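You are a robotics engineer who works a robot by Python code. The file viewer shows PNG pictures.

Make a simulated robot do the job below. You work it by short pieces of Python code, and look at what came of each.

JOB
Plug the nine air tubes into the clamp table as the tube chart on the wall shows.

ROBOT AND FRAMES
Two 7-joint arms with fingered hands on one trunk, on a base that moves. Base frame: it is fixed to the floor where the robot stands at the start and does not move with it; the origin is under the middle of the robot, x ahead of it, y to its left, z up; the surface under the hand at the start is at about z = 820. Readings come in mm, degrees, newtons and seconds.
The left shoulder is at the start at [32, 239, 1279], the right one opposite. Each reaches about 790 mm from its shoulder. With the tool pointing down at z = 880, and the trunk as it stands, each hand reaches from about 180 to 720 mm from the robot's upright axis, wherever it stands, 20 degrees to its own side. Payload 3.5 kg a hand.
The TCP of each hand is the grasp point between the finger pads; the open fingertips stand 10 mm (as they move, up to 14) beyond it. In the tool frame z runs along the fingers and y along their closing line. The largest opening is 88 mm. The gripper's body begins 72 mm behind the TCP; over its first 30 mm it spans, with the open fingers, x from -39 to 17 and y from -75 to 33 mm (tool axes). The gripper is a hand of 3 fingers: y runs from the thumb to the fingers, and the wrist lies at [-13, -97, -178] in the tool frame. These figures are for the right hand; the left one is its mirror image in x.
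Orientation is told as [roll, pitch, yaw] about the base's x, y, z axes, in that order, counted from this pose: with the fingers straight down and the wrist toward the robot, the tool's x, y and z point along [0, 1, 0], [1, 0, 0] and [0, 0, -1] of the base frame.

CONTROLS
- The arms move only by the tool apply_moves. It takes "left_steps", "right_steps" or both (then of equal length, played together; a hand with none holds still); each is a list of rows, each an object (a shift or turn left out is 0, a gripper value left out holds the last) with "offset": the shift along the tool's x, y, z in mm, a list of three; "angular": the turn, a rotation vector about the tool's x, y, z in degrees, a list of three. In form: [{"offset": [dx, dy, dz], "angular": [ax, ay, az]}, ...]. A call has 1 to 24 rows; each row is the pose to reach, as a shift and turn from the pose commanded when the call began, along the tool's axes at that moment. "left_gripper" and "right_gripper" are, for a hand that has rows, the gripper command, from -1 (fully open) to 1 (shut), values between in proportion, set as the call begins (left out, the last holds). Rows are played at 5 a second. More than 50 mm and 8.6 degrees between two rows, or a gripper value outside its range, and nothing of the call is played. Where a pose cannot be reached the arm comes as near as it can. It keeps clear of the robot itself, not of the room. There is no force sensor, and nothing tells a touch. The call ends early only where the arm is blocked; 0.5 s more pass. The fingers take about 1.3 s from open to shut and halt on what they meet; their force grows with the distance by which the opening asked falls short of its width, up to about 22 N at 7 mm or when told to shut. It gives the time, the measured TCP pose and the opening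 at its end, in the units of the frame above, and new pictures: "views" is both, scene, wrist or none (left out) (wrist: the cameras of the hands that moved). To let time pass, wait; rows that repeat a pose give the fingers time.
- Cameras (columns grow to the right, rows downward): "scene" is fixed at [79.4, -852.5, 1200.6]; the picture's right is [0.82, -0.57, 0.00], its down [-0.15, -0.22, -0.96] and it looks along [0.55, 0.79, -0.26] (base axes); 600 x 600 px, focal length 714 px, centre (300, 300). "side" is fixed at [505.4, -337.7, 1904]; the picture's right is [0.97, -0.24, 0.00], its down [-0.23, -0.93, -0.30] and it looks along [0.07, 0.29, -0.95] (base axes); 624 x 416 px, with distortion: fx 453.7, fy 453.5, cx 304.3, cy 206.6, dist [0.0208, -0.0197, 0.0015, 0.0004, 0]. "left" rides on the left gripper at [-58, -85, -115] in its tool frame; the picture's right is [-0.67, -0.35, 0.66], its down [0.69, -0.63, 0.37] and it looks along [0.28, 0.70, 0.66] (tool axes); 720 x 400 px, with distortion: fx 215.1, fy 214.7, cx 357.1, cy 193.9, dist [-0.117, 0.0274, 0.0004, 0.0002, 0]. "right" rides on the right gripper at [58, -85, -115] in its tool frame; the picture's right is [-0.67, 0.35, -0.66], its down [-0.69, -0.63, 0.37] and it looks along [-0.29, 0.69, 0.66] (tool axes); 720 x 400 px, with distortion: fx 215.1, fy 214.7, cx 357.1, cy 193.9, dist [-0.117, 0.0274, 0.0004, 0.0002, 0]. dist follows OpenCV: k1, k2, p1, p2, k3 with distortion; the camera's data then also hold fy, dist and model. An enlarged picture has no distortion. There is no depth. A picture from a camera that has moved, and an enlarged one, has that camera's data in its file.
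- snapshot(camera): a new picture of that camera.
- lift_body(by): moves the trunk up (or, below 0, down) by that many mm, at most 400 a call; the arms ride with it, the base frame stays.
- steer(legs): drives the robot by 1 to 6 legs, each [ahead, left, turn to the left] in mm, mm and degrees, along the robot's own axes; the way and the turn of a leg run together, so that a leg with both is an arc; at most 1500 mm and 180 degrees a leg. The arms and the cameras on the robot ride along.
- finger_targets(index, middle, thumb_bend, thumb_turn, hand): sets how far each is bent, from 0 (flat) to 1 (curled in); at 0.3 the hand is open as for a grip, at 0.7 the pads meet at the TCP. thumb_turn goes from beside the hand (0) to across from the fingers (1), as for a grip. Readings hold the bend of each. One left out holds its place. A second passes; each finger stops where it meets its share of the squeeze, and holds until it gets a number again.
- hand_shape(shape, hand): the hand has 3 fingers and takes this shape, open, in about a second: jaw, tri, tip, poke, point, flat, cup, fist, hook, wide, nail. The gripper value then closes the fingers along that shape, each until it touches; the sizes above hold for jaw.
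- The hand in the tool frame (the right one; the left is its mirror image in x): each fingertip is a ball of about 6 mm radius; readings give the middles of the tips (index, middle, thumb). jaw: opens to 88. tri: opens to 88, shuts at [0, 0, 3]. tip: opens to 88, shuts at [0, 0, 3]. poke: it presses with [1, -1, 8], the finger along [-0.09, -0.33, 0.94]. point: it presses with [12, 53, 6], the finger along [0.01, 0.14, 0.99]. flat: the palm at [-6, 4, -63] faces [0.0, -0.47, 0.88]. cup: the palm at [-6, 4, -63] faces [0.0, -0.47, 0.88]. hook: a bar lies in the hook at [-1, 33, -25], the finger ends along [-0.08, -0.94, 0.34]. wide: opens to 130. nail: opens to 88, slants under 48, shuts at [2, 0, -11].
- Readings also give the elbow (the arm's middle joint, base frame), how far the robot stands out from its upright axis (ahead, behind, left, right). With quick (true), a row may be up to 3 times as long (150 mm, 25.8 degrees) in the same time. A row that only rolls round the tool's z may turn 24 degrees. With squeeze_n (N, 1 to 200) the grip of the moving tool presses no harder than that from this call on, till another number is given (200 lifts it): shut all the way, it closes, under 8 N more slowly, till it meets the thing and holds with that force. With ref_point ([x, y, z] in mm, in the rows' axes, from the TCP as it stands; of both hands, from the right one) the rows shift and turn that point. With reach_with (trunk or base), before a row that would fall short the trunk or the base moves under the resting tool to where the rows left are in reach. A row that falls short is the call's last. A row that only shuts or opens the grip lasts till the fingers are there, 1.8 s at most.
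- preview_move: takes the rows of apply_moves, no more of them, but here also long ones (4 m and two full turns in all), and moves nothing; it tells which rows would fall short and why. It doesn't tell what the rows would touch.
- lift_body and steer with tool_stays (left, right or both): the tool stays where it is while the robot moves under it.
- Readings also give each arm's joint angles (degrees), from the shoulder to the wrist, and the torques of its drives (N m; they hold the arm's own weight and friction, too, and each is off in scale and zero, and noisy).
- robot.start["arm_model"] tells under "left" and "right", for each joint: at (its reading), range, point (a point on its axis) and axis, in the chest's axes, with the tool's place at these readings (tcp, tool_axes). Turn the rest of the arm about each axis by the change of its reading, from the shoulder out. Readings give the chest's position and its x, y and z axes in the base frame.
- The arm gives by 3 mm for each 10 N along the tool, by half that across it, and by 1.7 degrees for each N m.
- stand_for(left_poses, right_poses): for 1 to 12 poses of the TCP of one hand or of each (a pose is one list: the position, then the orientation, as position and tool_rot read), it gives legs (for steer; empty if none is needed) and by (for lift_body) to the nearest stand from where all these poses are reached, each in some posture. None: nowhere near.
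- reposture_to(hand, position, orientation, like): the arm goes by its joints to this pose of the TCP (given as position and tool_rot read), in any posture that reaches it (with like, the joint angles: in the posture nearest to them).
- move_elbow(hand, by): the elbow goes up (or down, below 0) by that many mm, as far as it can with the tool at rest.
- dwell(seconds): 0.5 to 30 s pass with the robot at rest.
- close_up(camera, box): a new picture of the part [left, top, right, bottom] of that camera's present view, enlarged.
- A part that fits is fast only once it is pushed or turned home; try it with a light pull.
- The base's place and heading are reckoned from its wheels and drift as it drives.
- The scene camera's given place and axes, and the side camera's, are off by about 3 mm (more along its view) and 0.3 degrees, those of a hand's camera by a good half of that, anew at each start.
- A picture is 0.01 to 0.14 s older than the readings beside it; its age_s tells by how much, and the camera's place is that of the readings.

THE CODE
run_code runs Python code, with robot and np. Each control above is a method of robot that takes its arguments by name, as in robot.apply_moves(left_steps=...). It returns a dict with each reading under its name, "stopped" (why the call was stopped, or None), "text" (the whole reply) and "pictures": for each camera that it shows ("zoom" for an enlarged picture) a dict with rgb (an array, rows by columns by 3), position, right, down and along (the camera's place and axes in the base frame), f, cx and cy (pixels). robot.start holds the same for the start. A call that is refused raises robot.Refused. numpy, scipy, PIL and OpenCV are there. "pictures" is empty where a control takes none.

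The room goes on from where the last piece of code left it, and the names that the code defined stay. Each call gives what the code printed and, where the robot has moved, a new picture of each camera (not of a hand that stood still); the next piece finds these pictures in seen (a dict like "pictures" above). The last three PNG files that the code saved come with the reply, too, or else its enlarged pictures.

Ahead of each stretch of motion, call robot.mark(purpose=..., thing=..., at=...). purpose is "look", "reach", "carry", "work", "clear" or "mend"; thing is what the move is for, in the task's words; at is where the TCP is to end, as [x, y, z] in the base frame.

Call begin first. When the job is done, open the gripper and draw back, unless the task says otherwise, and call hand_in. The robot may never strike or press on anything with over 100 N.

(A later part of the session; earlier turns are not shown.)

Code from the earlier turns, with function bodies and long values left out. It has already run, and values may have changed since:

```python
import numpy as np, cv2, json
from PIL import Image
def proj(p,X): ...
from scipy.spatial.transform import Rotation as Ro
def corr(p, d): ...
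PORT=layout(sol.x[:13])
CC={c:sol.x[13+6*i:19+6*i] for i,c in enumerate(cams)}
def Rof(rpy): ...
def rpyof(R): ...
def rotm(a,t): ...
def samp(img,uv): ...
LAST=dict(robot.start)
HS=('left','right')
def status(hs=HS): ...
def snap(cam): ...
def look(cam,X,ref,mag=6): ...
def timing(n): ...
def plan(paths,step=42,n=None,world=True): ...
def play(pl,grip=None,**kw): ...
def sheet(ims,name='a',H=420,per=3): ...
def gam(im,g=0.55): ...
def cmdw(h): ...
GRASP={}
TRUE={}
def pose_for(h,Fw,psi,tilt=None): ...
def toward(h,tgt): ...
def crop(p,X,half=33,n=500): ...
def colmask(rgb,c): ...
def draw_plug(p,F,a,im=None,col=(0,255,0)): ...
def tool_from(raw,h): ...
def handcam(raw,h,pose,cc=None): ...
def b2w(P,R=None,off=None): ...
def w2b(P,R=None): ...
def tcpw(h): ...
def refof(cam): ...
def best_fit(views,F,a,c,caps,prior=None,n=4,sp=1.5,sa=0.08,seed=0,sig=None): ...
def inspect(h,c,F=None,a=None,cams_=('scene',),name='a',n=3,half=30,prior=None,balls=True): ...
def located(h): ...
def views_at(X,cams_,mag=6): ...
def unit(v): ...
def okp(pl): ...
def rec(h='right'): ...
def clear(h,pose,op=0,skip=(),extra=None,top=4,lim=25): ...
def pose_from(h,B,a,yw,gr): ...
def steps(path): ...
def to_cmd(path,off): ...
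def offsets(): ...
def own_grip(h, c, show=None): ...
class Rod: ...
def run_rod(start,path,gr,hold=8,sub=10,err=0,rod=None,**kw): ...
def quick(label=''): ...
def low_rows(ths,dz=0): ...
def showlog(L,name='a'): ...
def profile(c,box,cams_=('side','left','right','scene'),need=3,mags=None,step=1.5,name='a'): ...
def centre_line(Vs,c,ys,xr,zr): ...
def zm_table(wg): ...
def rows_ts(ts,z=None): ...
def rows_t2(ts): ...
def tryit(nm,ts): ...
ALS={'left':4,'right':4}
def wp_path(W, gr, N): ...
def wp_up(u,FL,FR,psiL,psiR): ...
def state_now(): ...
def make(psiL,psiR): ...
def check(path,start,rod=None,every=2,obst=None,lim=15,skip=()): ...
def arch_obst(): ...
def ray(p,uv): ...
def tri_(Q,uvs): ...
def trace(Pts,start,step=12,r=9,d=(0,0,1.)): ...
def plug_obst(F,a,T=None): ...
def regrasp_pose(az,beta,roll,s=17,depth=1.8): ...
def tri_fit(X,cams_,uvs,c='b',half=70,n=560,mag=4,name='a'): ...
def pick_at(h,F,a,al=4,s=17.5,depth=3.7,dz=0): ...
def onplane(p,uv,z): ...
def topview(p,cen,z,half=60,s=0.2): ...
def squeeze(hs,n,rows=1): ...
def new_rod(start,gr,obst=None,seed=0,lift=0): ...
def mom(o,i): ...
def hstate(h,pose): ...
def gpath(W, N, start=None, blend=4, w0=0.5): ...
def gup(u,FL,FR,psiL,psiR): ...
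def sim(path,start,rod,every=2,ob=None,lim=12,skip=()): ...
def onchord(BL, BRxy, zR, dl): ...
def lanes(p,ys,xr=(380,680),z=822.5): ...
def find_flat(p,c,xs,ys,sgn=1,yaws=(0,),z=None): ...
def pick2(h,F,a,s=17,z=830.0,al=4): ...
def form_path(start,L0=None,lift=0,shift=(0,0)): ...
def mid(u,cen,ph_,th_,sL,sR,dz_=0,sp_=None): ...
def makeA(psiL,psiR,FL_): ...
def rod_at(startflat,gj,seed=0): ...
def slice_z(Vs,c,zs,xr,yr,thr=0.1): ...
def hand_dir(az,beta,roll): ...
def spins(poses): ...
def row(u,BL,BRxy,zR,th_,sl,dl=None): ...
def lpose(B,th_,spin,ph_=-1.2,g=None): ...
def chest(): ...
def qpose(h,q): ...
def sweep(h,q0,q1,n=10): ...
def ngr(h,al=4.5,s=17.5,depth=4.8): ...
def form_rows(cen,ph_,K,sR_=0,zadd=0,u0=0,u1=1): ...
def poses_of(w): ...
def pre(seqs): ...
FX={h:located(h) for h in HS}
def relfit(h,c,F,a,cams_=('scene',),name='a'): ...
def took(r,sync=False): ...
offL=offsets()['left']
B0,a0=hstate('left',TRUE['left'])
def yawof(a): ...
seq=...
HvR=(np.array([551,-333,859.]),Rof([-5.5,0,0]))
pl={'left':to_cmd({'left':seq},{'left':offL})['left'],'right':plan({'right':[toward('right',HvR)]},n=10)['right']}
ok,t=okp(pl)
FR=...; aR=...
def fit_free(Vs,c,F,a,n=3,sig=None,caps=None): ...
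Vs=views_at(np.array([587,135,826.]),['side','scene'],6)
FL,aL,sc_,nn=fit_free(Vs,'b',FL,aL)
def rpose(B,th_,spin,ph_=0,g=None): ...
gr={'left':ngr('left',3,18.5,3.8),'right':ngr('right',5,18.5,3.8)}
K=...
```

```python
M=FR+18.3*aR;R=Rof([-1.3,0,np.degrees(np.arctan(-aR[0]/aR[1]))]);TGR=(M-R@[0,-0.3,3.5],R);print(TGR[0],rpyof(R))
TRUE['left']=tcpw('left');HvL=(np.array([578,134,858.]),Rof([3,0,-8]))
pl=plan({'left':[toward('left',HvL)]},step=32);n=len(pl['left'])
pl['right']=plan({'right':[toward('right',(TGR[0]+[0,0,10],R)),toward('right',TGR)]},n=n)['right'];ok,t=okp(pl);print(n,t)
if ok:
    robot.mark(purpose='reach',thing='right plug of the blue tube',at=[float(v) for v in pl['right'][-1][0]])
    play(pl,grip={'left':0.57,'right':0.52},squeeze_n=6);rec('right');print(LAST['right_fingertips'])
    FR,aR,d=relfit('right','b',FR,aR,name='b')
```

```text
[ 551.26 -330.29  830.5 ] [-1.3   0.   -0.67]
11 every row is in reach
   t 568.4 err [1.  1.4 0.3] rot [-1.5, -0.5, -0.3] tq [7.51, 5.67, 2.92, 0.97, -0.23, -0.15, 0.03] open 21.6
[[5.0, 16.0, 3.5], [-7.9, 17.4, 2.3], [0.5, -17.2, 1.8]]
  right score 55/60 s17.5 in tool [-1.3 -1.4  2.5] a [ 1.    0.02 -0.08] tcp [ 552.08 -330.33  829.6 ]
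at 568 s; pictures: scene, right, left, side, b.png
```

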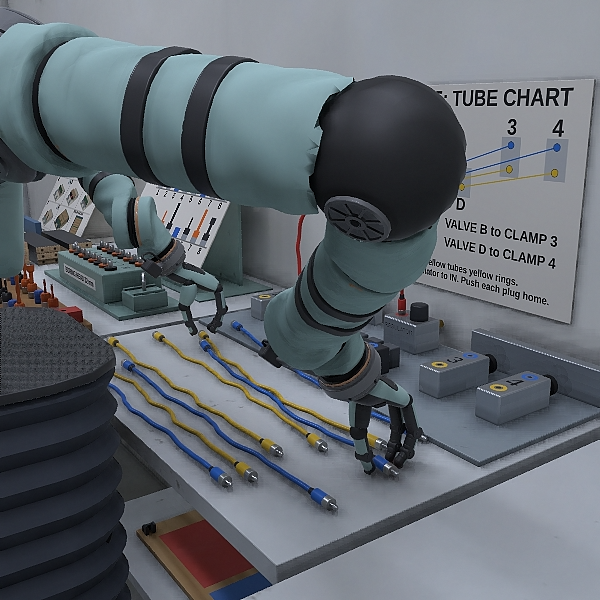

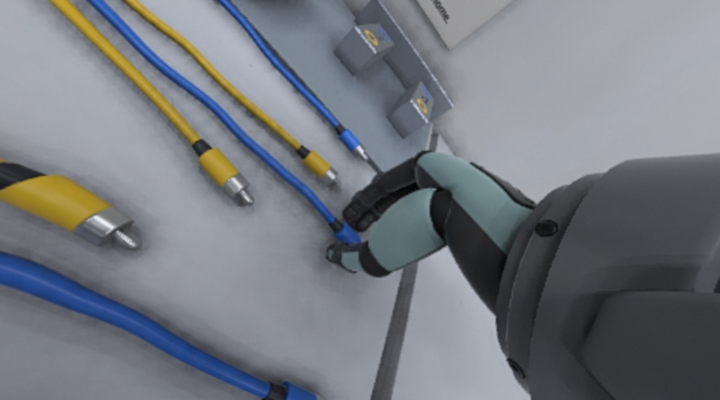

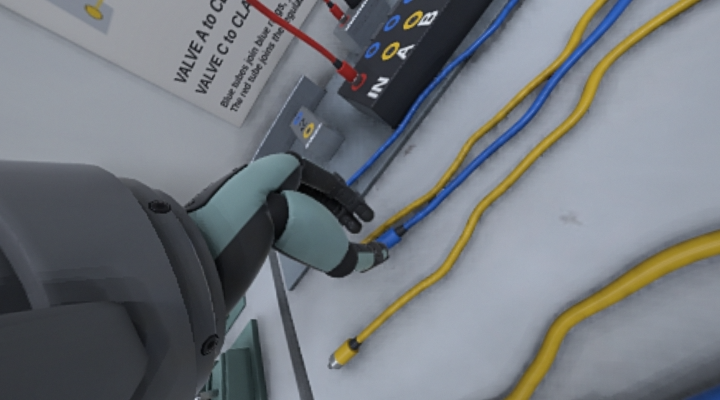

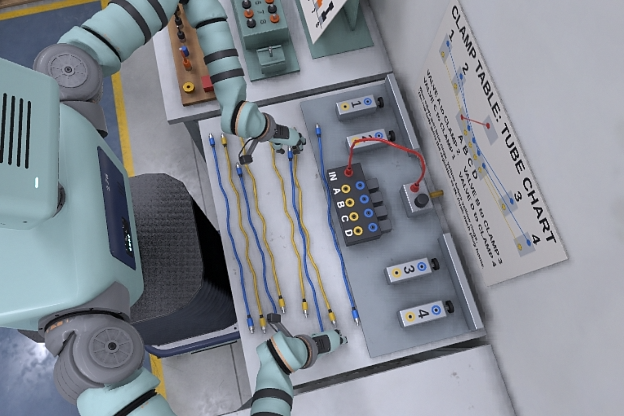

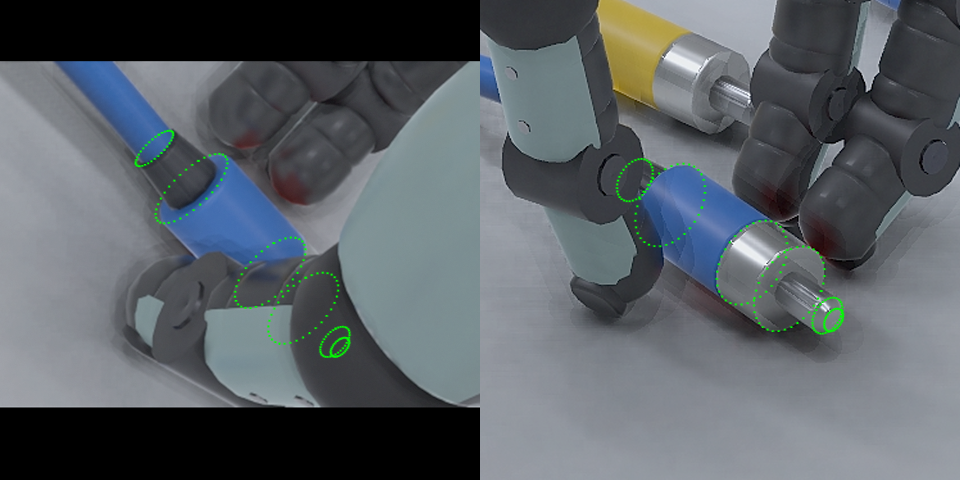

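```python
Pc,Rc=cmdw('right');play({'right':[w2b(Pc+[-0.8,-0.4,0.6],rotm([1,0,0],np.radians(-0.8))@Rc)]})
squeeze(['right'],6);squeeze(['right'],12,2)
FR,aR=inspect('right','b',FR,aR,name=None,n=3)
gr['right']=GRASP['right'];offR=offsets()['right'];B0,a0=hstate('right',TRUE['right']);K=40
t0_=np.degrees(np.arcsin(a0[2]));ph0_=np.degrees(np.arctan2(-a0[0],a0[1]))
seq=[rpose(B0+np.array([2*u,0,12*u**0.7]),t0_*(1-u),-K*u,ph0_*(1-u)-2*u) for u in (0.1,0.25,0.4,0.5,0.65,0.82,0.95,1)]
rc=to_cmd({'right':seq},{'right':offR})['right']
robot.mark(purpose='carry',thing='roll the blue tube so it will lie untwisted between its ports',at=[float(v) for v in rc[-1][0]])
play({'right':rc[:4]});FR,aR=inspect('right','b',name='a',n=3)
FL,aL,d=relfit('left','b',FL,aL,name='b')
```

```text
squeeze 6 right open 8.9 tips [[5.9, 10.7, 3.6], [-8.6, 10.8, 3.2], [0.7, -11.3, 2.7]] pos [550.8, -331.0, 831.1] [('right_bend', [0.67, 0.67, 0.66, 1.0])] time_s: 570.1
 squeeze 12 right open 7.5 tips [[4.3, 8.4, 3.1], [-8.7, 8.5, 4.1], [0.1, -10.5, 2.5]] pos [550.8, -331.0, 831.0] [('right_bend', [0.67, 0.67, 0.66, 1.0])] time_s: 570.9
  pnp right 2 d [ 0.17  0.53  0.31  0.04 -0.01  0.01] rms 0.36
  right score 47/49 {'right': 26, 'scene': 23} off [ 0.01 -0.04  0.    0.  ] sd [0.4  0.44 0.35 0.26 0.27]
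    F [ 549.48 -349.1   825.99] a [0.08 0.99 0.08] | s at TCP 18.1 yz [-0.36  3.38] alpha 6.9 side 4.2
  pnp right 2 d [ 0.12  0.16  0.99 -0.   -0.06  0.02] rms 0.28
  right score 46/51 {'right': 26, 'scene': 25} off [ 0.56 -0.15 -0.07  0.02] sd [0.38 0.48 0.34 0.26 0.44]
    F [ 551.48 -347.42  833.12] a [0.06 0.99 0.11] | s at TCP 17.6 yz [-0.64  3.75] alpha 10.2 side 2.5
  left score 72/82 s17.5 in tool [-0.4  6.2 32.2] a [-0.99 -0.12  0.01] tcp [579.23 134.81 858.42]
at 572 s; pictures: scene, right, side, a.png, b.png
```

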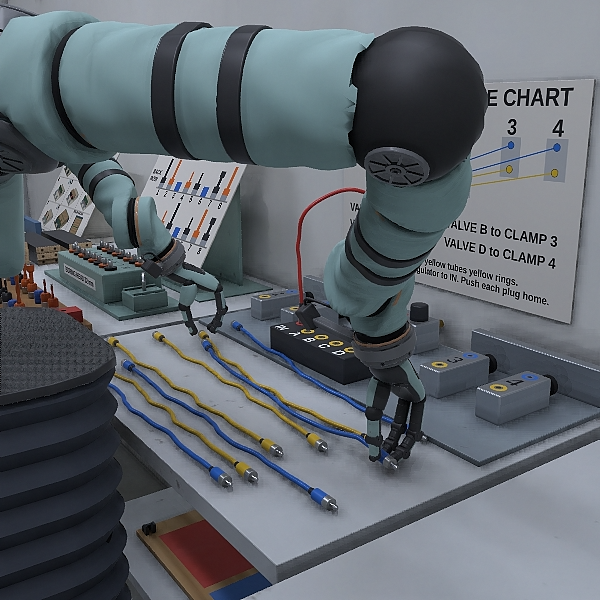

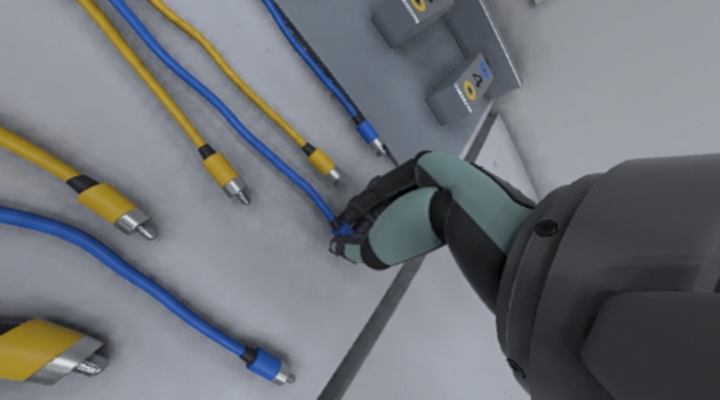

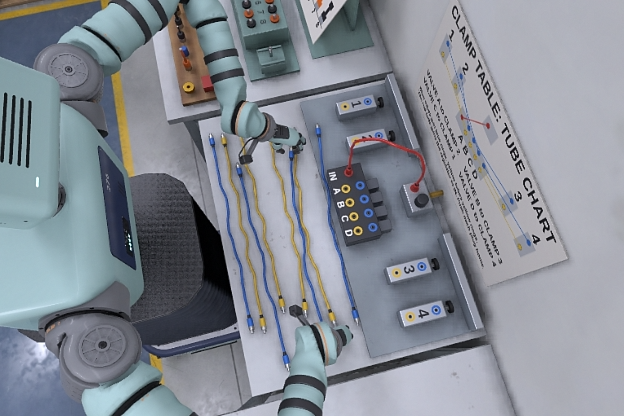

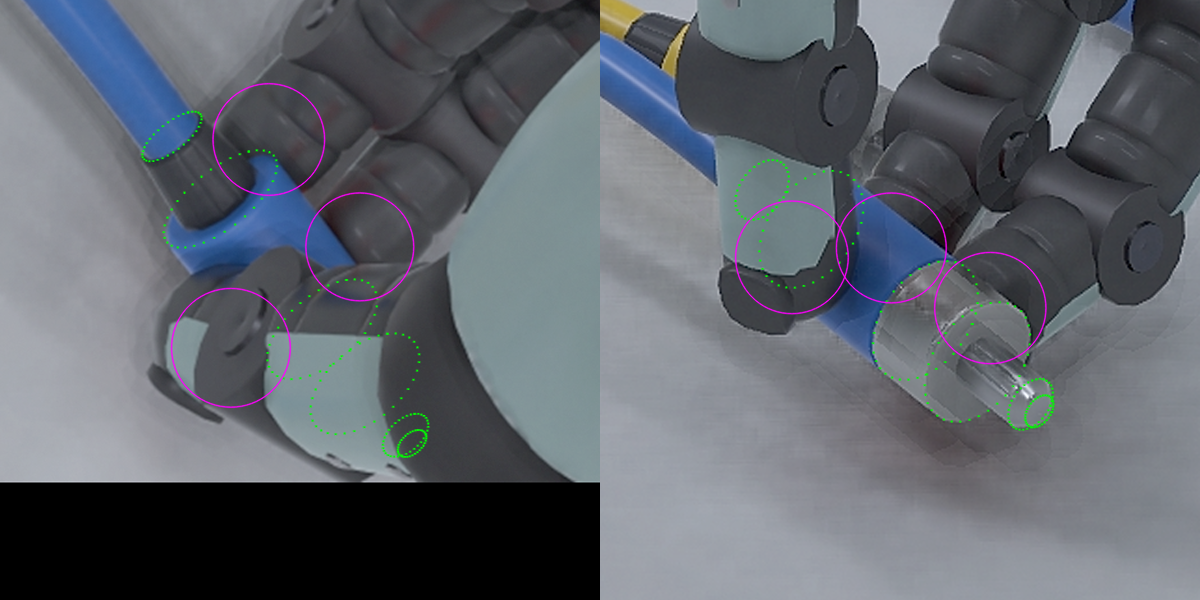

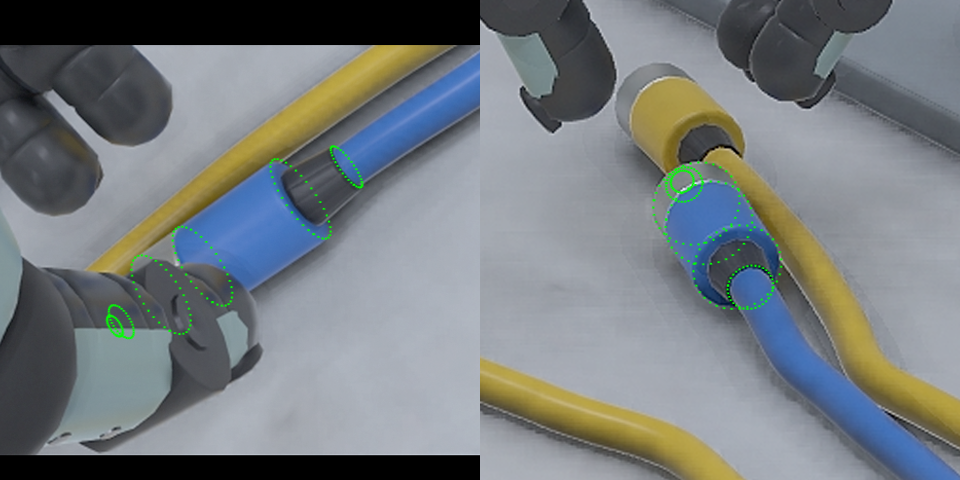

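```python
play({'right':rc[4:]});FR,aR=inspect('right','b',name='a',n=3)
FL,aL,d=relfit('left','b',FL,aL,cams_=('scene','side'),name='b');print(FL,aL)
lanes(views_at(FL+17*aL,['left'],3)[0],range(170,90,-10),(525,640))
```

```text
pnp right 2 d [-0.07  0.13  0.26 -0.   -0.07 -0.03] rms 0.9
  right score 49/55 {'right': 27, 'scene': 28} off [ 0.85 -0.05 -0.11  0.  ] sd [0.36 0.39 0.31 0.11 0.2 ]
    F [ 550.72 -347.73  839.61] a [0.08 0.99 0.11] | s at TCP 17.2 yz [-0.69  3.92] alpha 13.7 side 1.8
  left score 91/120 s17.5 in tool [-0.4  5.7 32.3] a [-0.99 -0.13 -0.  ] tcp [579.65 134.34 858.38]
[590.2  151.44 826.79] [-0.27 -0.96 -0.04]
170 538y
160 542y
150 540y 603y
140 539y 589b 600y
130 537y 586b 598y
120 536y 583b 594y
110 537y 580b 591y
100 539y 576b 588y
at 573 s; pictures: scene, right, side, a.png, b.png
```

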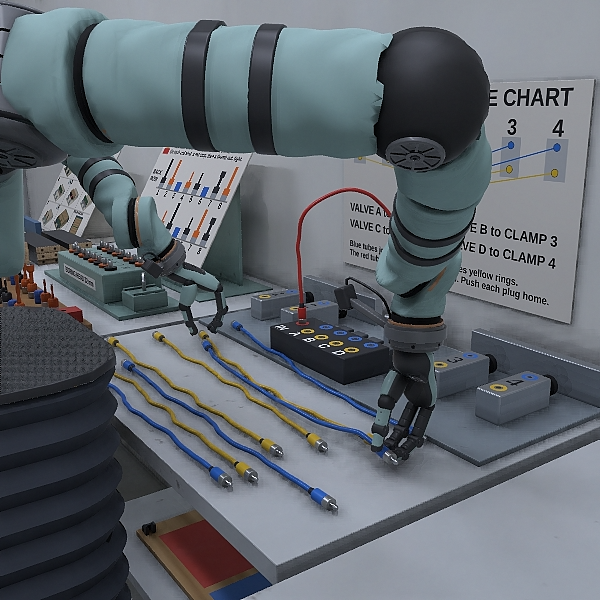

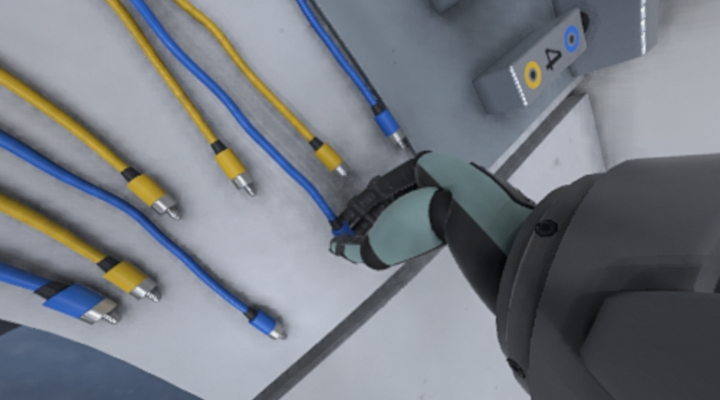

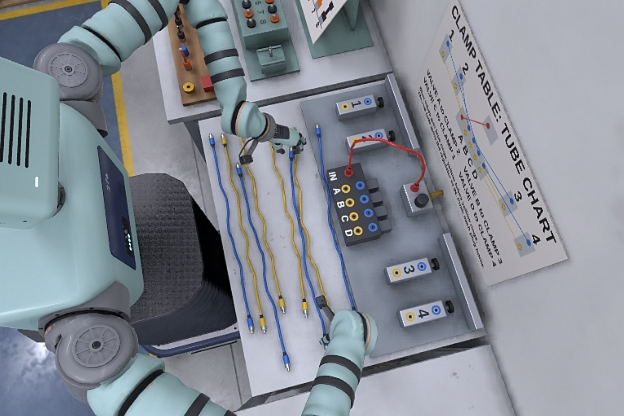

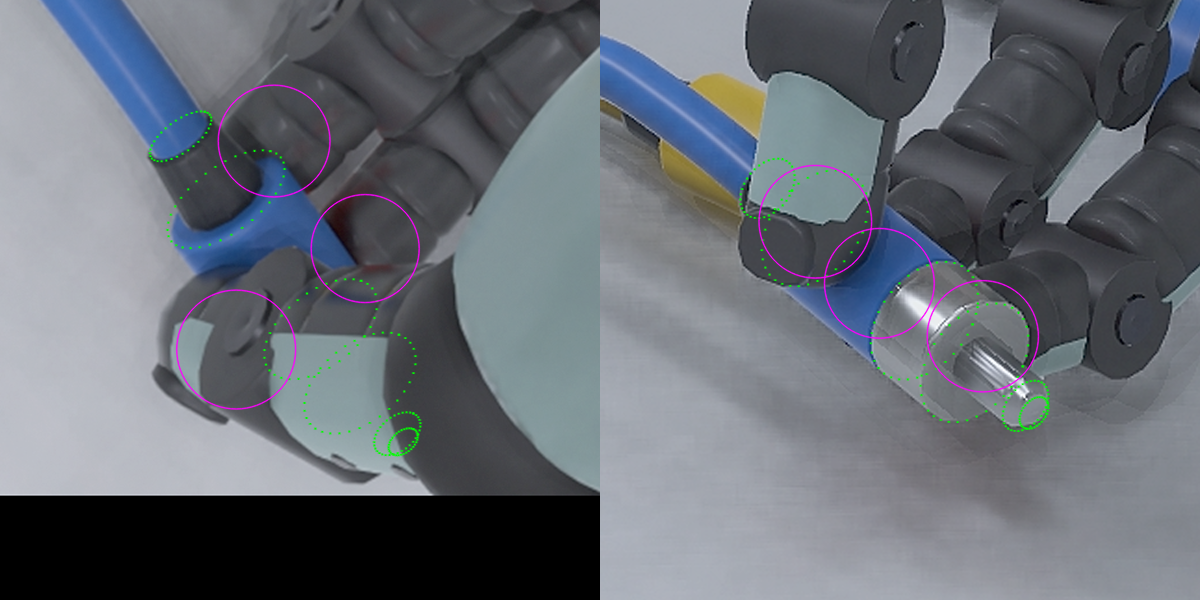

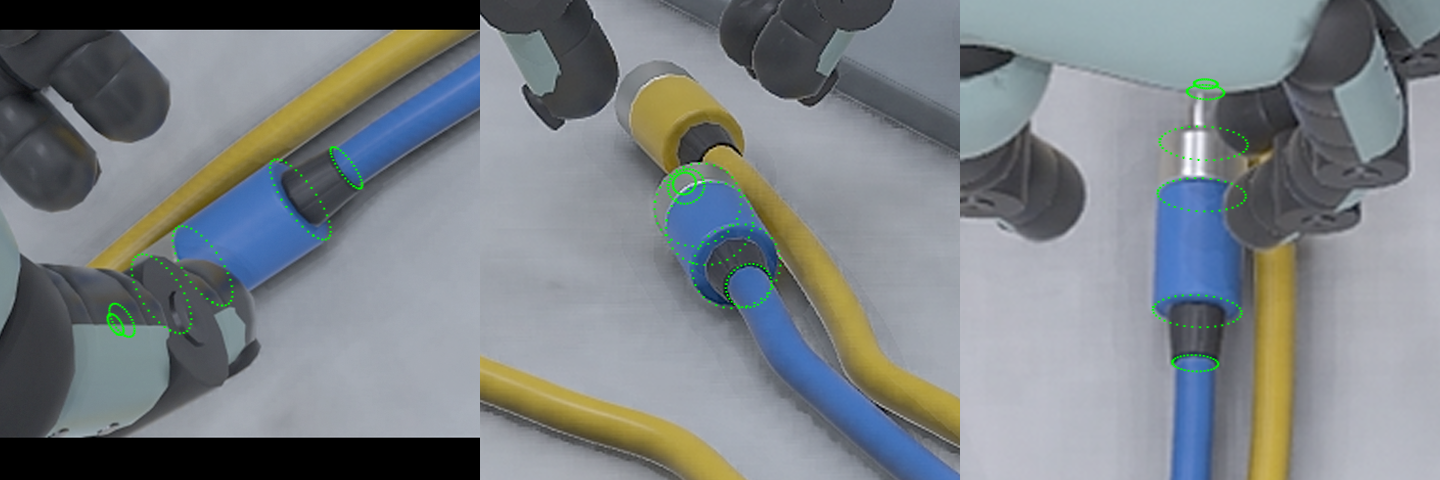

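```python
import os,glob
print(os.getcwd(),len(os.listdir('.')),sorted(os.listdir('.'),key=lambda f:os.path.getmtime(f))[-12:])
r=robot.snapshot(camera='scene');print(r['text'][:400])
X=np.array([555,-250,832.]);FX['right']=located('right')
Vs=[look('scene',X,refof('scene'),3.5)[1],FX['right'][0](look('right',X,refof('right'),1.6)[1]),look('side',X,refof('side'),4)[1]]
CL40=centre_line(Vs[:2],'b',np.arange(-305,-150,8.),(540,580),(818,855));print(CL40.round(1).tolist())
sheet([v['rgb'] for v in Vs],'a',H=500)
```

```text
/workdir/runs/start0 23 ['col.png', 'c.png', 'il.png', 'i_right.png', 'i_left.png', 'a.png', 'b.png', '.new', '.shown', '.mark', 'pics', '.link']
taken
[[555.0, -305.0, 843.9, 2.8], [555.4, -297.0, 844.9, 3.0], [556.0, -289.0, 845.2, 3.0], [555.2, -281.0, 844.8, 3.0], [554.2, -273.0, 843.3, 3.2], [553.5, -265.0, 841.4, 3.0], [553.0, -257.0, 839.7, 2.9], [552.3, -249.0, 838.2, 2.9], [551.7, -241.0, 837.2, 2.9], [551.0, -233.0, 836.1, 2.9], [551.5, -225.0, 834.4, 2.9], [551.8, -217.0, 833.0, 3.0], [551.6, -209.0, 832.4, 3.0], [550.7, -201.0, 832.8, 3.2], [549.7, -193.0, 833.3, 3.0], [548.9, -185.0, 833.7, 3.0], [548.3, -177.0, 834.1, 2.9], [548.2, -169.0, 833.9, 2.8], [548.7, -161.0, 833.5, 2.8]]
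at 573 s; pictures: none, as the robot has not moved
```

```python
fs=sorted(glob.glob('pics/*'),key=os.path.getmtime);print(len(fs));print([os.path.basename(f) for f in fs[-150:] if 'zoom' not in f][-40:])
im=Image.open([f for f in fs if f.endswith('right.png')][-1]);print(im.info)
```

```text
7224
['576_left.json', '2871_right.png', '530_right.png', '1723_left.png', '1885_side.png', '719_side.png', '274_left.png', '1816_right.json', '3037_left.png', '1511_right.png', '886_side.png', '3103_right.json', '494_scene.json', '1341_scene.png', '3085_right.json', '3585_right.json', '1584_right.json', '1654_left.png', '505_right.json', '3442_scene.json', '534_right.json', '1511_scene.json', '2484_right.png', '3538_scene.png', '212_right.png', '2941_left.png', '1387_right.json', '3044_right.png', '2814_right.png', '2812_left.png', '1537_side.json', '3625_right.png', '3167_right.png', '300_side.png', '1801_right.png', '835_right.png', '3089_left.json', '719_right.png', '3455_side.json', '2812_left.json']
{}
at 573 s; pictures: none, as the robot has not moved
```

```python
import json
fs=sorted(glob.glob('pics/*.json'),key=lambda f:int(os.path.basename(f).split('_')[0]))
print(open(fs[-1]).read()[:500])
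for f in fs[-175:]:
    if 'zoom' in f: continue
    j=json.load(open(f));print(os.path.basename(f)[:-5],np.round(j['position']).astype(int).tolist() if 'right' in f or 'left' in f else '',end='; ')
```

```text
{"position": [505.4, -337.7, 1904.0], "right": [0.9706, -0.2407, 0.0], "down": [-0.2298, -0.9267, -0.2974], "along": [0.0716, 0.2886, -0.9548], "f": 1812.7, "cx": 258.7, "cy": -187.2, "age_s": 0.096}
3479_side ; 3479_scene ; 3479_left [468, 82, 941]; 3479_right [476, -270, 1011]; 3480_left [468, 82, 941]; 3486_left [468, 82, 941]; 3498_side ; 3498_scene ; 3498_right [476, -270, 1011]; 3498_left [468, 82, 941]; 3502_left [468, 75, 938]; 3508_left [468, 75, 938]; 3512_side ; 3512_scene ; 3512_left [468, 75, 938]; 3512_right [476, -270, 1011]; 3514_left [470, 67, 937]; 3520_left [470, 67, 937]; 3524_left [470, 67, 937]; 3524_right [476, -270, 1011]; 3524_scene ; 3524_side ; 3528_left [473, 69, 940]; 3534_left [473, 69, 940]; 3538_scene ; 3538_right [476, -270, 1011]; 3538_left [473, 69, 940]; 3538_side ; 3545_side ; 3545_right [476, -270, 1011]; 3545_left [473, 69, 940]; 3545_scene ; 3546_right [476, -270, 1011]; 3553_left [417, 67, 859]; 3554_left [417, 67, 859]; 3558_right [466, -263, 970]; 3563_right [466, -263, 970]; 3566_right [466, -263, 970]; 3571_right [466, -263, 970]; 3574_right [466, -263, 970]; 3574_left [417, 67, 859]; 3574_scene ; 3574_side ; 3585_scene ; 3585_side ; 3585_left [417, 67, 859]; 3585_right [466, -263, 970]; 3588_right [466, -269, 944]; 3591_right [466, -269, 944]; 3594_side ; 3594_left [484, 85, 972]; 3594_scene ; 3594_right [466, -269, 944]; 3598_right [465, -267, 944]; 3601_right [465, -267, 944]; 3605_right [509, -267, 974]; 3608_right [509, -267, 974]; 3611_left [484, 85, 971]; 3622_left [484, 85, 971]; 3625_side ; 3625_left [484, 85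, 971]; 3625_right [509, -267, 974]; 3625_scene ; 3627_right [559, -264, 985]; 3630_right [559, -264, 985]; 3633_left [484, 85, 971]; 3644_left [484, 85, 971]; 3648_left [484, 85, 971]; 3650_right [559, -264, 985]; 3650_left [484, 85, 971]; 3650_scene ; 3650_side ; 3651_scene ; 3652_right [559, -264, 985]; 3656_right [559, -264, 985];
at 573 s; pictures: none, as the robot has not moved
```

```python
def loadpic(n):
    j=json.load(open('pics/%s.json'%n));p={k:(np.array(v) if isinstance(v,list) else v) for k,v in j.items()};p['rgb']=np.array(Image.open('pics/%s.png'%n).convert('RGB'));cam=n.split('_')[1]
    if cam in HS:
        Pc,Rc=tool_from(p,cam);return handcam(p,cam,b2w(Pc,Rc))
    return corr(p,CC[cam])
def centre2(Vs,c,ys,x0,z0):
    out=[];Ms=[cv2.GaussianBlur(colmask(p['rgb'],c),(0,0),0.6) for p in Vs];x,z=x0,z0
    for y in ys:
        for it in range(2):
            A=[];b=[]
            for p,m in zip(Vs,Ms):
                X=np.array([x,y,z]);d=X-p['position'];n=unit(np.cross(d,[0,1,0]));ts=np.linspace(-6.5,6.5,53);v=samp(m,proj(p,X+ts[:,None]*n));w=np.clip(v-0.45*v.max(),0,None)
                if v.max()<0.12 or w[0]>0 and w[-1]>0: continue
                n2=np.array([n[0],n[2]]);k=min(3,p['f']/np.linalg.norm(d));A.append(n2*k);b.append((w*ts).sum()/w.sum()*k)
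            if len(A)>=2 and abs(np.linalg.det(np.array(A).T@np.array(A)))>1e-3: dd=np.linalg.lstsq(np.array(A),np.array(b),rcond=None)[0];x+=dd[0];z+=dd[1]
        out.append([x,y,z])
    return np.array(out)
ys=np.arange(-304,-60,4.);C={}
for nm,ids,z0 in (('0',['3574_scene','3574_right'],830),('20',['3625_scene','3625_right'],838),('40',['3650_scene','3650_right'],844)):
    C[nm]=centre2([loadpic(i) for i in ids],'b',ys,553,z0)
import matplotlib;matplotlib.use('Agg');import matplotlib.pyplot as plt
fig,ax=plt.subplots(2,1,figsize=(10,6))
for nm,c_ in C.items(): ax[0].plot(c_[:,1],c_[:,0],label=nm);ax[1].plot(c_[:,1],c_[:,2])
ax[0].legend();fig.savefig('a.png',dpi=90)
```

```text
Traceback (most recent call last):
  File "code258", line 22, in <module>
    import matplotlib;matplotlib.use('Agg');import matplotlib.pyplot as plt
    ^^^^^^^^^^^^^^^^^
ModuleNotFoundError: No module named 'matplotlib'
at 573 s; pictures: none, as the robot has not moved
```

```python
import inspect as _insp
status()
for k in C: print(k, np.round(C[k][::2],1).tolist())
```

```text
t 573.3 stopped None base [159.7, -41.2, -0.0] chest [156.7, -42.8, 1209.1]
  left [577.6, 135.1, 858.5] [2.7, -0.1, -8.2] open 19.2 q [73.6, 60.9, -101.3, 124.7, 41.7, -73.5, 118.4] elbow [436.3, 394.3, 1189.1] cmd [578.16 134.23 857.62] [ 2.9  -0.05 -8.33]
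  right [555.6, -330.3, 844.6] [-3.6, 40.2, 3.2] open 7.4 q [76.1, 66.3, -99.9, 100.5, 104.0, -70.0, 65.5] elbow [424.6, -493.0, 1213.6] cmd [ 555.73 -331.14  843.72] [-3.31 40.07  3.17]
0 [[554.5, -304.0, 826.5], [554.1, -296.0, 828.4], [553.8, -288.0, 829.6], [553.3, -280.0, 829.6], [553.3, -272.0, 828.4], [554.2, -264.0, 826.8], [554.7, -256.0, 825.6], [554.7, -248.0, 824.7], [554.7, -240.0, 823.6], [555.2, -232.0, 822.6], [556.5, -224.0, 821.5], [557.1, -216.0, 821.4], [556.7, -208.0, 821.8], [555.9, -200.0, 821.4], [554.7, -192.0, 821.0], [552.9, -184.0, 821.3], [551.5, -176.0, 821.4], [551.1, -168.0, 821.4], [551.7, -160.0, 821.0], [552.7, -152.0, 820.7], [553.3, -144.0, 821.1], [554.4, -136.0, 820.8], [555.7, -128.0, 820.2], [558.7, -120.0, 817.2], [558.7, -112.0, 817.2], [558.7, -104.0, 817.2], [558.7, -96.0, 817.2], [558.7, -88.0, 817.2], [558.7, -80.0, 817.2], [558.7, -72.0, 817.2], [558.7, -64.0, 817.2]]
20 [[554.3, -304.0, 836.3], [554.1, -296.0, 838.8], [554.2, -288.0, 839.7], [553.4, -280.0, 838.8], [552.8, -272.0, 837.5], [552.4, -264.0, 835.9], [552.2, -256.0, 834.3], [551.7, -248.0, 832.7], [551.0, -240.0, 831.6], [551.2, -232.0, 830.1], [551.8, -224.0, 828.7], [552.2, -216.0, 827.7], [551.8, -208.0, 827.2], [550.8, -200.0, 827.3], [549.4, -192.0, 827.5], [548.0, -184.0, 827.9], [547.0, -176.0, 828.4], [547.0, -168.0, 828.3], [547.5, -160.0, 828.0], [548.5, -152.0, 827.6], [549.4, -144.0, 827.2], [550.7, -136.0, 826.1], [556.1, -128.0, 821.8], [561.3, -120.0, 817.7], [566.5, -112.0, 813.5], [566.5, -104.0, 813.5], [566.5, -96.0, 813.5], [566.5, -88.0, 813.5], [566.5, -80.0, 813.5], [566.5, -72.0, 813.5], [566.5, -64.0, 813.5]]
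40 [[555.3, -304.0, 843.9], [555.9, -296.0, 844.5], [556.3, -288.0, 845.0], [555.7, -280.0, 844.3], [554.6, -272.0, 842.8], [553.9, -264.0, 840.9], [553.4, -256.0, 839.1], [552.7, -248.0, 837.8], [551.8, -240.0, 836.8], [551.7, -232.0, 835.4], [551.9, -224.0, 834.0], [552.2, -216.0, 832.6], [551.8, -208.0, 832.1], [551.2, -200.0, 832.3], [550.1, -192.0, 832.7], [549.1, -184.0, 833.3], [548.6, -176.0, 833.5], [548.5, -168.0, 833.5], [549.0, -160.0, 833.0], [549.9, -152.0, 832.0], [551.2, -144.0, 830.8], [555.7, -136.0, 827.3], [560.8, -128.0, 823.3], [566.1, -120.0, 819.2], [571.5, -112.0, 815.0], [577.1, -104.0, 810.7], [579.9, -96.0, 808.5], [579.9, -88.0, 808.5], [579.9, -80.0, 808.5], [579.9, -72.0, 808.5], [579.9, -64.0, 808.5]]
at 573 s; pictures: none, as the robot has not moved
```

```python
ims=[snap(c)['rgb'] for c in ['scene','side','left','right']]
sheet([gam(i,0.8) for i in ims],'a',H=600,per=2)
```

```text
at 573 s; pictures: none, as the robot has not moved
```

View a.png

```text
The path a.png is not an absolute path, it should start with `/`. Maybe you meant /a.png?
```

```python
import os
print(os.getcwd(), [f for f in os.listdir('.') if f.endswith('png')])
sheet([gam(i,0.8) for i in ims],'ov',H=600,per=2)
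```

```text
/workdir/runs/start0 ['il.png', 'a.png', 't_34.png', 'c.png', 's_34.png', 'col.png', 'i_right.png', 's_plug2.png', 't_right.png', 's_valve.png', 'i_left.png', 't_valve.png', 't_12.png', 't_left.png', 's_plug1.png', 'b.png']
at 573 s; pictures: none, as the robot has not moved
```

View /workdir/runs/start0/ov.png

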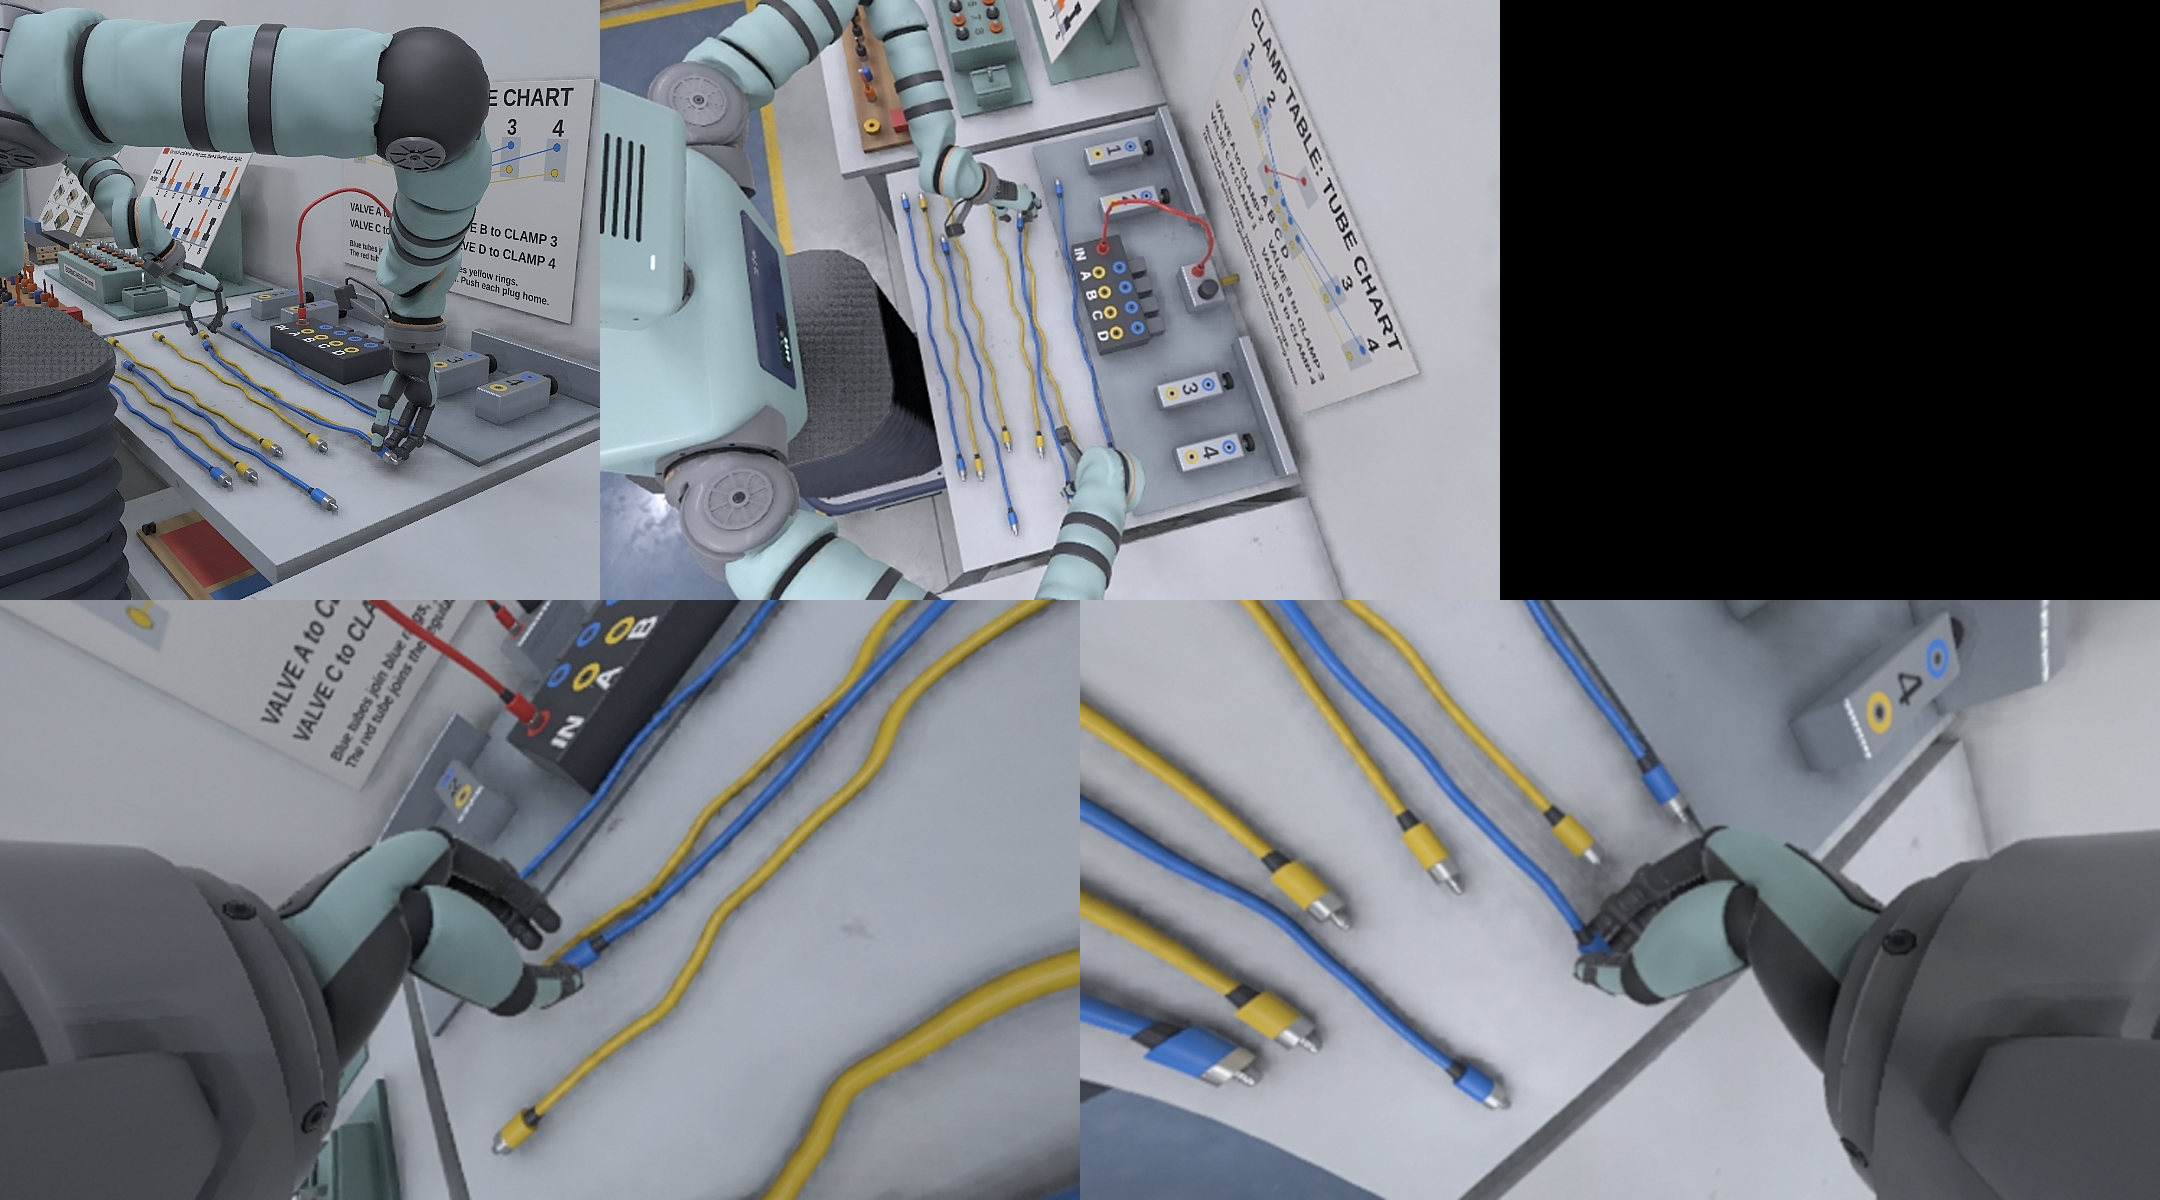

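```python
gr['right']=GRASP['right']
FX['left']=located('left');print(TRUE['left'][0],cmdw('left')[0],rpyof(TRUE['left'][1]),rpyof(cmdw('left')[1]))
aN=np.array([-np.sin(np.radians(7.5)),-np.cos(np.radians(7.5)),0]);FN=np.array([573.0,134.3,826])-18*aN
Pg,Rg=pick2('left',FN,aN,s=18,z=829.0,al=3.5);print(Pg,rpyof(Rg))
o=offsets()['left'];print(o[0],np.degrees(Ro.from_matrix(o[1]).as_rotvec()))
ox=np.array([o[0][0],o[0][1],0])
rows=[(Pg+ox+d,Rg) for d in ([10,-0.5,20],[11,-0.5,10],[10,-0.5,8],[6.5,0,5.5],[3,0,4.2],[0,0,3.6],[0,0,1.5],[0,0,0])]
robot.mark(purpose='reach',thing='left plug of the first blue tube',at=[float(v) for v in Pg])
play({'left':[w2b(*p) for p in rows]});status(['left']);print(LAST['left_fingertips'])
FL,aL,d=relfit('left','b',FN+[2,0,0],aN)
```

```text
[579.61 134.29 858.41] [579.38 133.65 857.12] [ 2.59 -0.03 -8.27] [ 2.9  -0.05 -8.44]
[573.27 134.02 829.  ] [ 3.5  0.  -7.5]
[-0.24 -0.64 -1.29] [-0.02  0.31  0.17]
t 575.0 stopped None base [159.8, -41.2, -0.0] chest [155.8, -42.0, 1209.6]
  left [573.0, 134.5, 834.5] [3.4, -0.5, -7.1] open 19.9 q [69.4, 58.4, -101.2, 122.3, 38.0, -75.6, 120.9] elbow [437.1, 391.0, 1168.5] cmd [571.81 133.95 829.5 ] [ 3.5   0.   -7.39]
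[[-5.6, 15.7, 3.1], [8.5, 14.9, 3.0], [0.0, -15.9, 1.9]]
  left score 68/83 s17.5 in tool [0.3 3.  8.1] a [-0.99 -0.1  -0.01] tcp [574.37 135.   834.11]
at 575 s; pictures: scene, left, side, a.png
```

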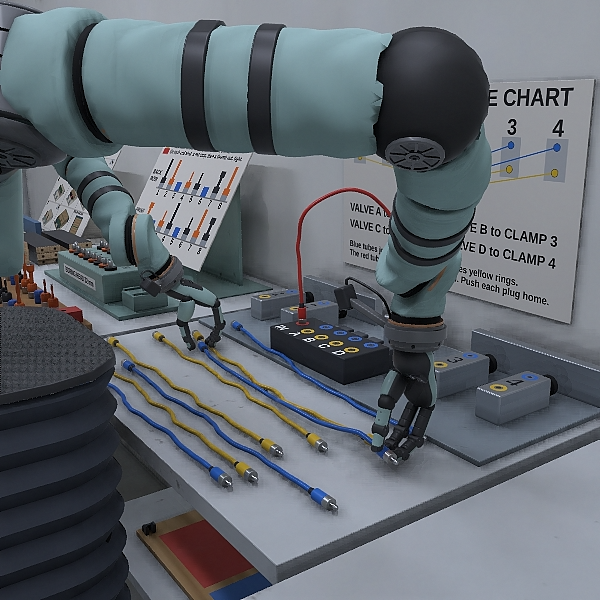

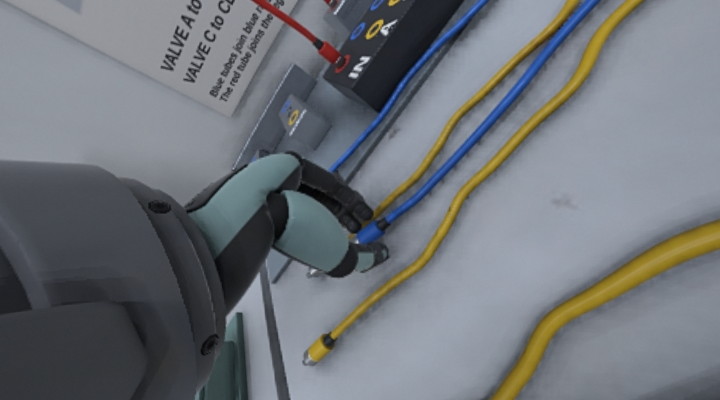

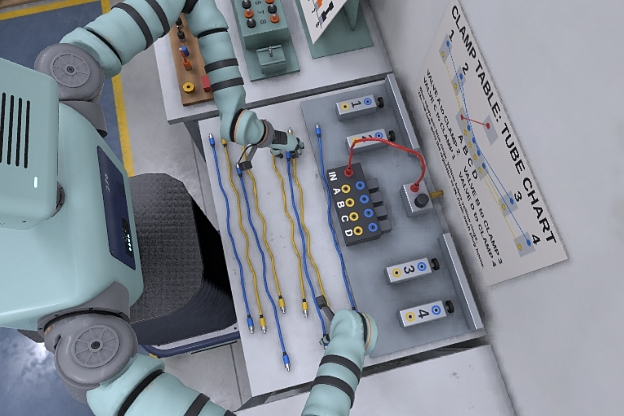

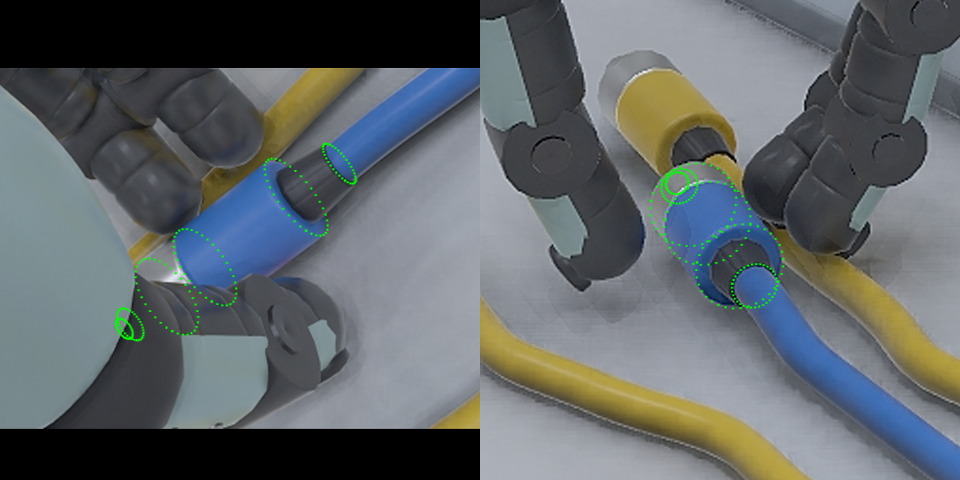

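```python
print(FL,aL)
X=np.array([585,140,824.]);Vs=views_at(X,['left','scene','side'],5)
sheet([crop(v,X,55,600)['rgb'] for v in Vs],'a',H=600)
print(np.round(centre2(Vs[:2],'y',[100,110,120,130,140,150,160],590,822.5),1))
P,R=TRUE['left'];print(P+np.array(LAST['left_fingertips'])@R.T)
```

```text
[581.37 152.45 826.86] [-0.22 -0.97 -0.05]
[[599.1 100.  810.1]
 [597.5 110.  811.2]
 [597.7 120.  812.7]
 [586.6 130.  823.7]
 [586.6 140.  823.7]
 [586.6 150.  823.7]
 [586.6 160.  823.7]]
[[589.3  127.66 830.82]
 [590.26 141.72 831.73]
 [558.63 137.1  832.08]]
at 575 s; pictures: a.png
```

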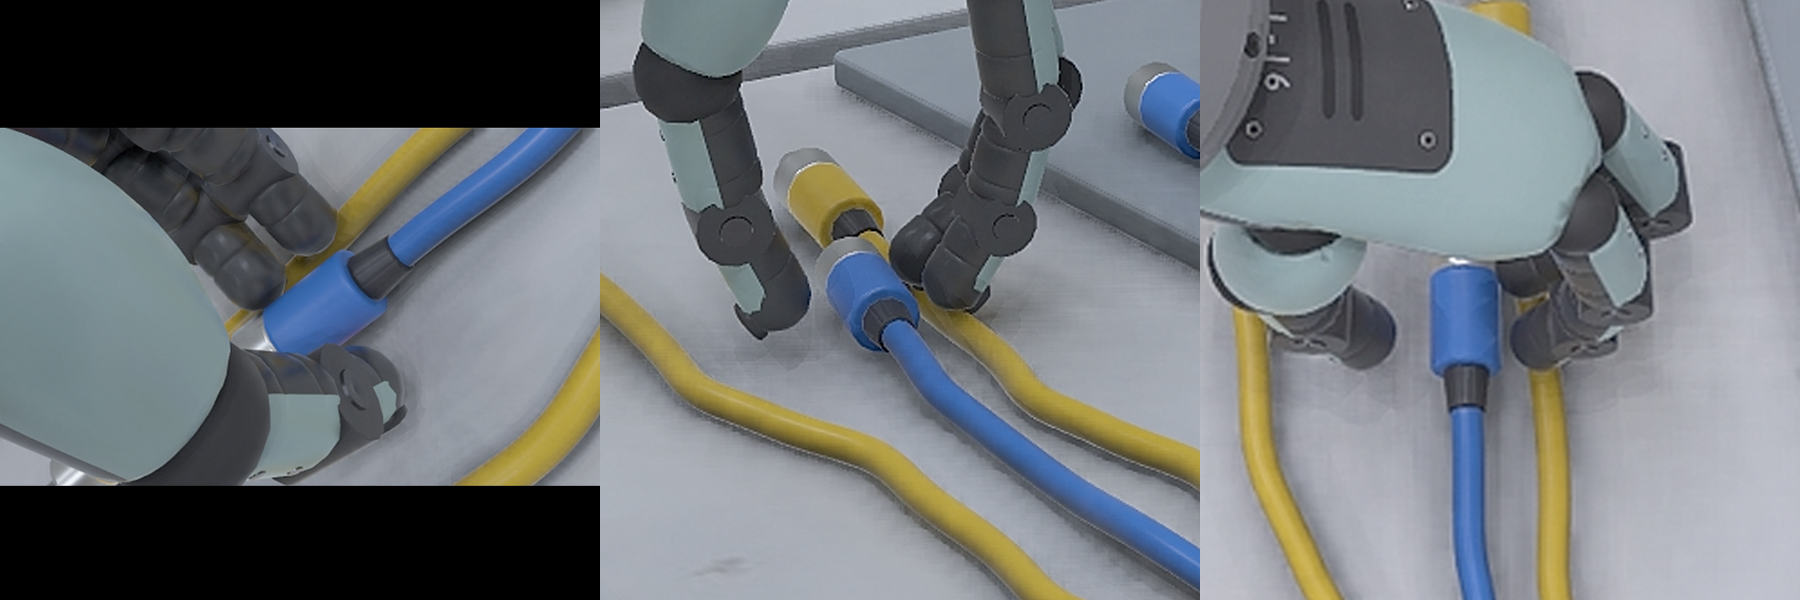

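```python
P0=Pg+ox
rows=[(P0+d,Rg) for d in ([3,0,2.5],[6,0,4],[6,0,9],[2,0,9],[-2.5,0,8],[-5.5,0,6],[-6.5,0,3.5],[-6.5,0,1.5],[-6.5,0,0])]
robot.mark(purpose='mend',thing='left plug of the first blue tube',at=[float(v) for v in Pg+[-6.5,0,0]])
play({'left':[w2b(*p) for p in rows]});status(['left']);print(LAST['left_fingertips'])
FL,aL,d=relfit('left','b',FL+[-8,0,0],aL,name=None)
X=np.array([575,140,824.]);Vs=views_at(X,['left','scene','side'],5)
sheet([draw_plug(crop(v,X,50,600),FL,aL) for v in Vs],'a',H=600);print(FL,aL)
```

```text
t 577.2 stopped None base [159.8, -41.2, -0.0] chest [158.6, -43.5, 1208.4]
  left [564.0, 134.5, 831.1] [3.3, 0.0, -7.2] open 19.5 q [69.5, 58.2, -102.2, 123.4, 38.0, -76.6, 122.2] elbow [436.5, 391.3, 1162.0] cmd [565.31 133.94 829.5 ] [ 3.5   0.   -7.39]
[[-5.5, 14.7, 2.6], [8.5, 14.9, 3.0], [0.0, -15.9, 1.9]]
  left score 68/82 s17.5 in tool [2.3 2.5 4.6] a [-1.   -0.05 -0.  ] tcp [566.07 134.2  830.56]
[571.94 153.67 827.06] [-0.17 -0.98 -0.06]
at 577 s; pictures: scene, left, side, a.png
```

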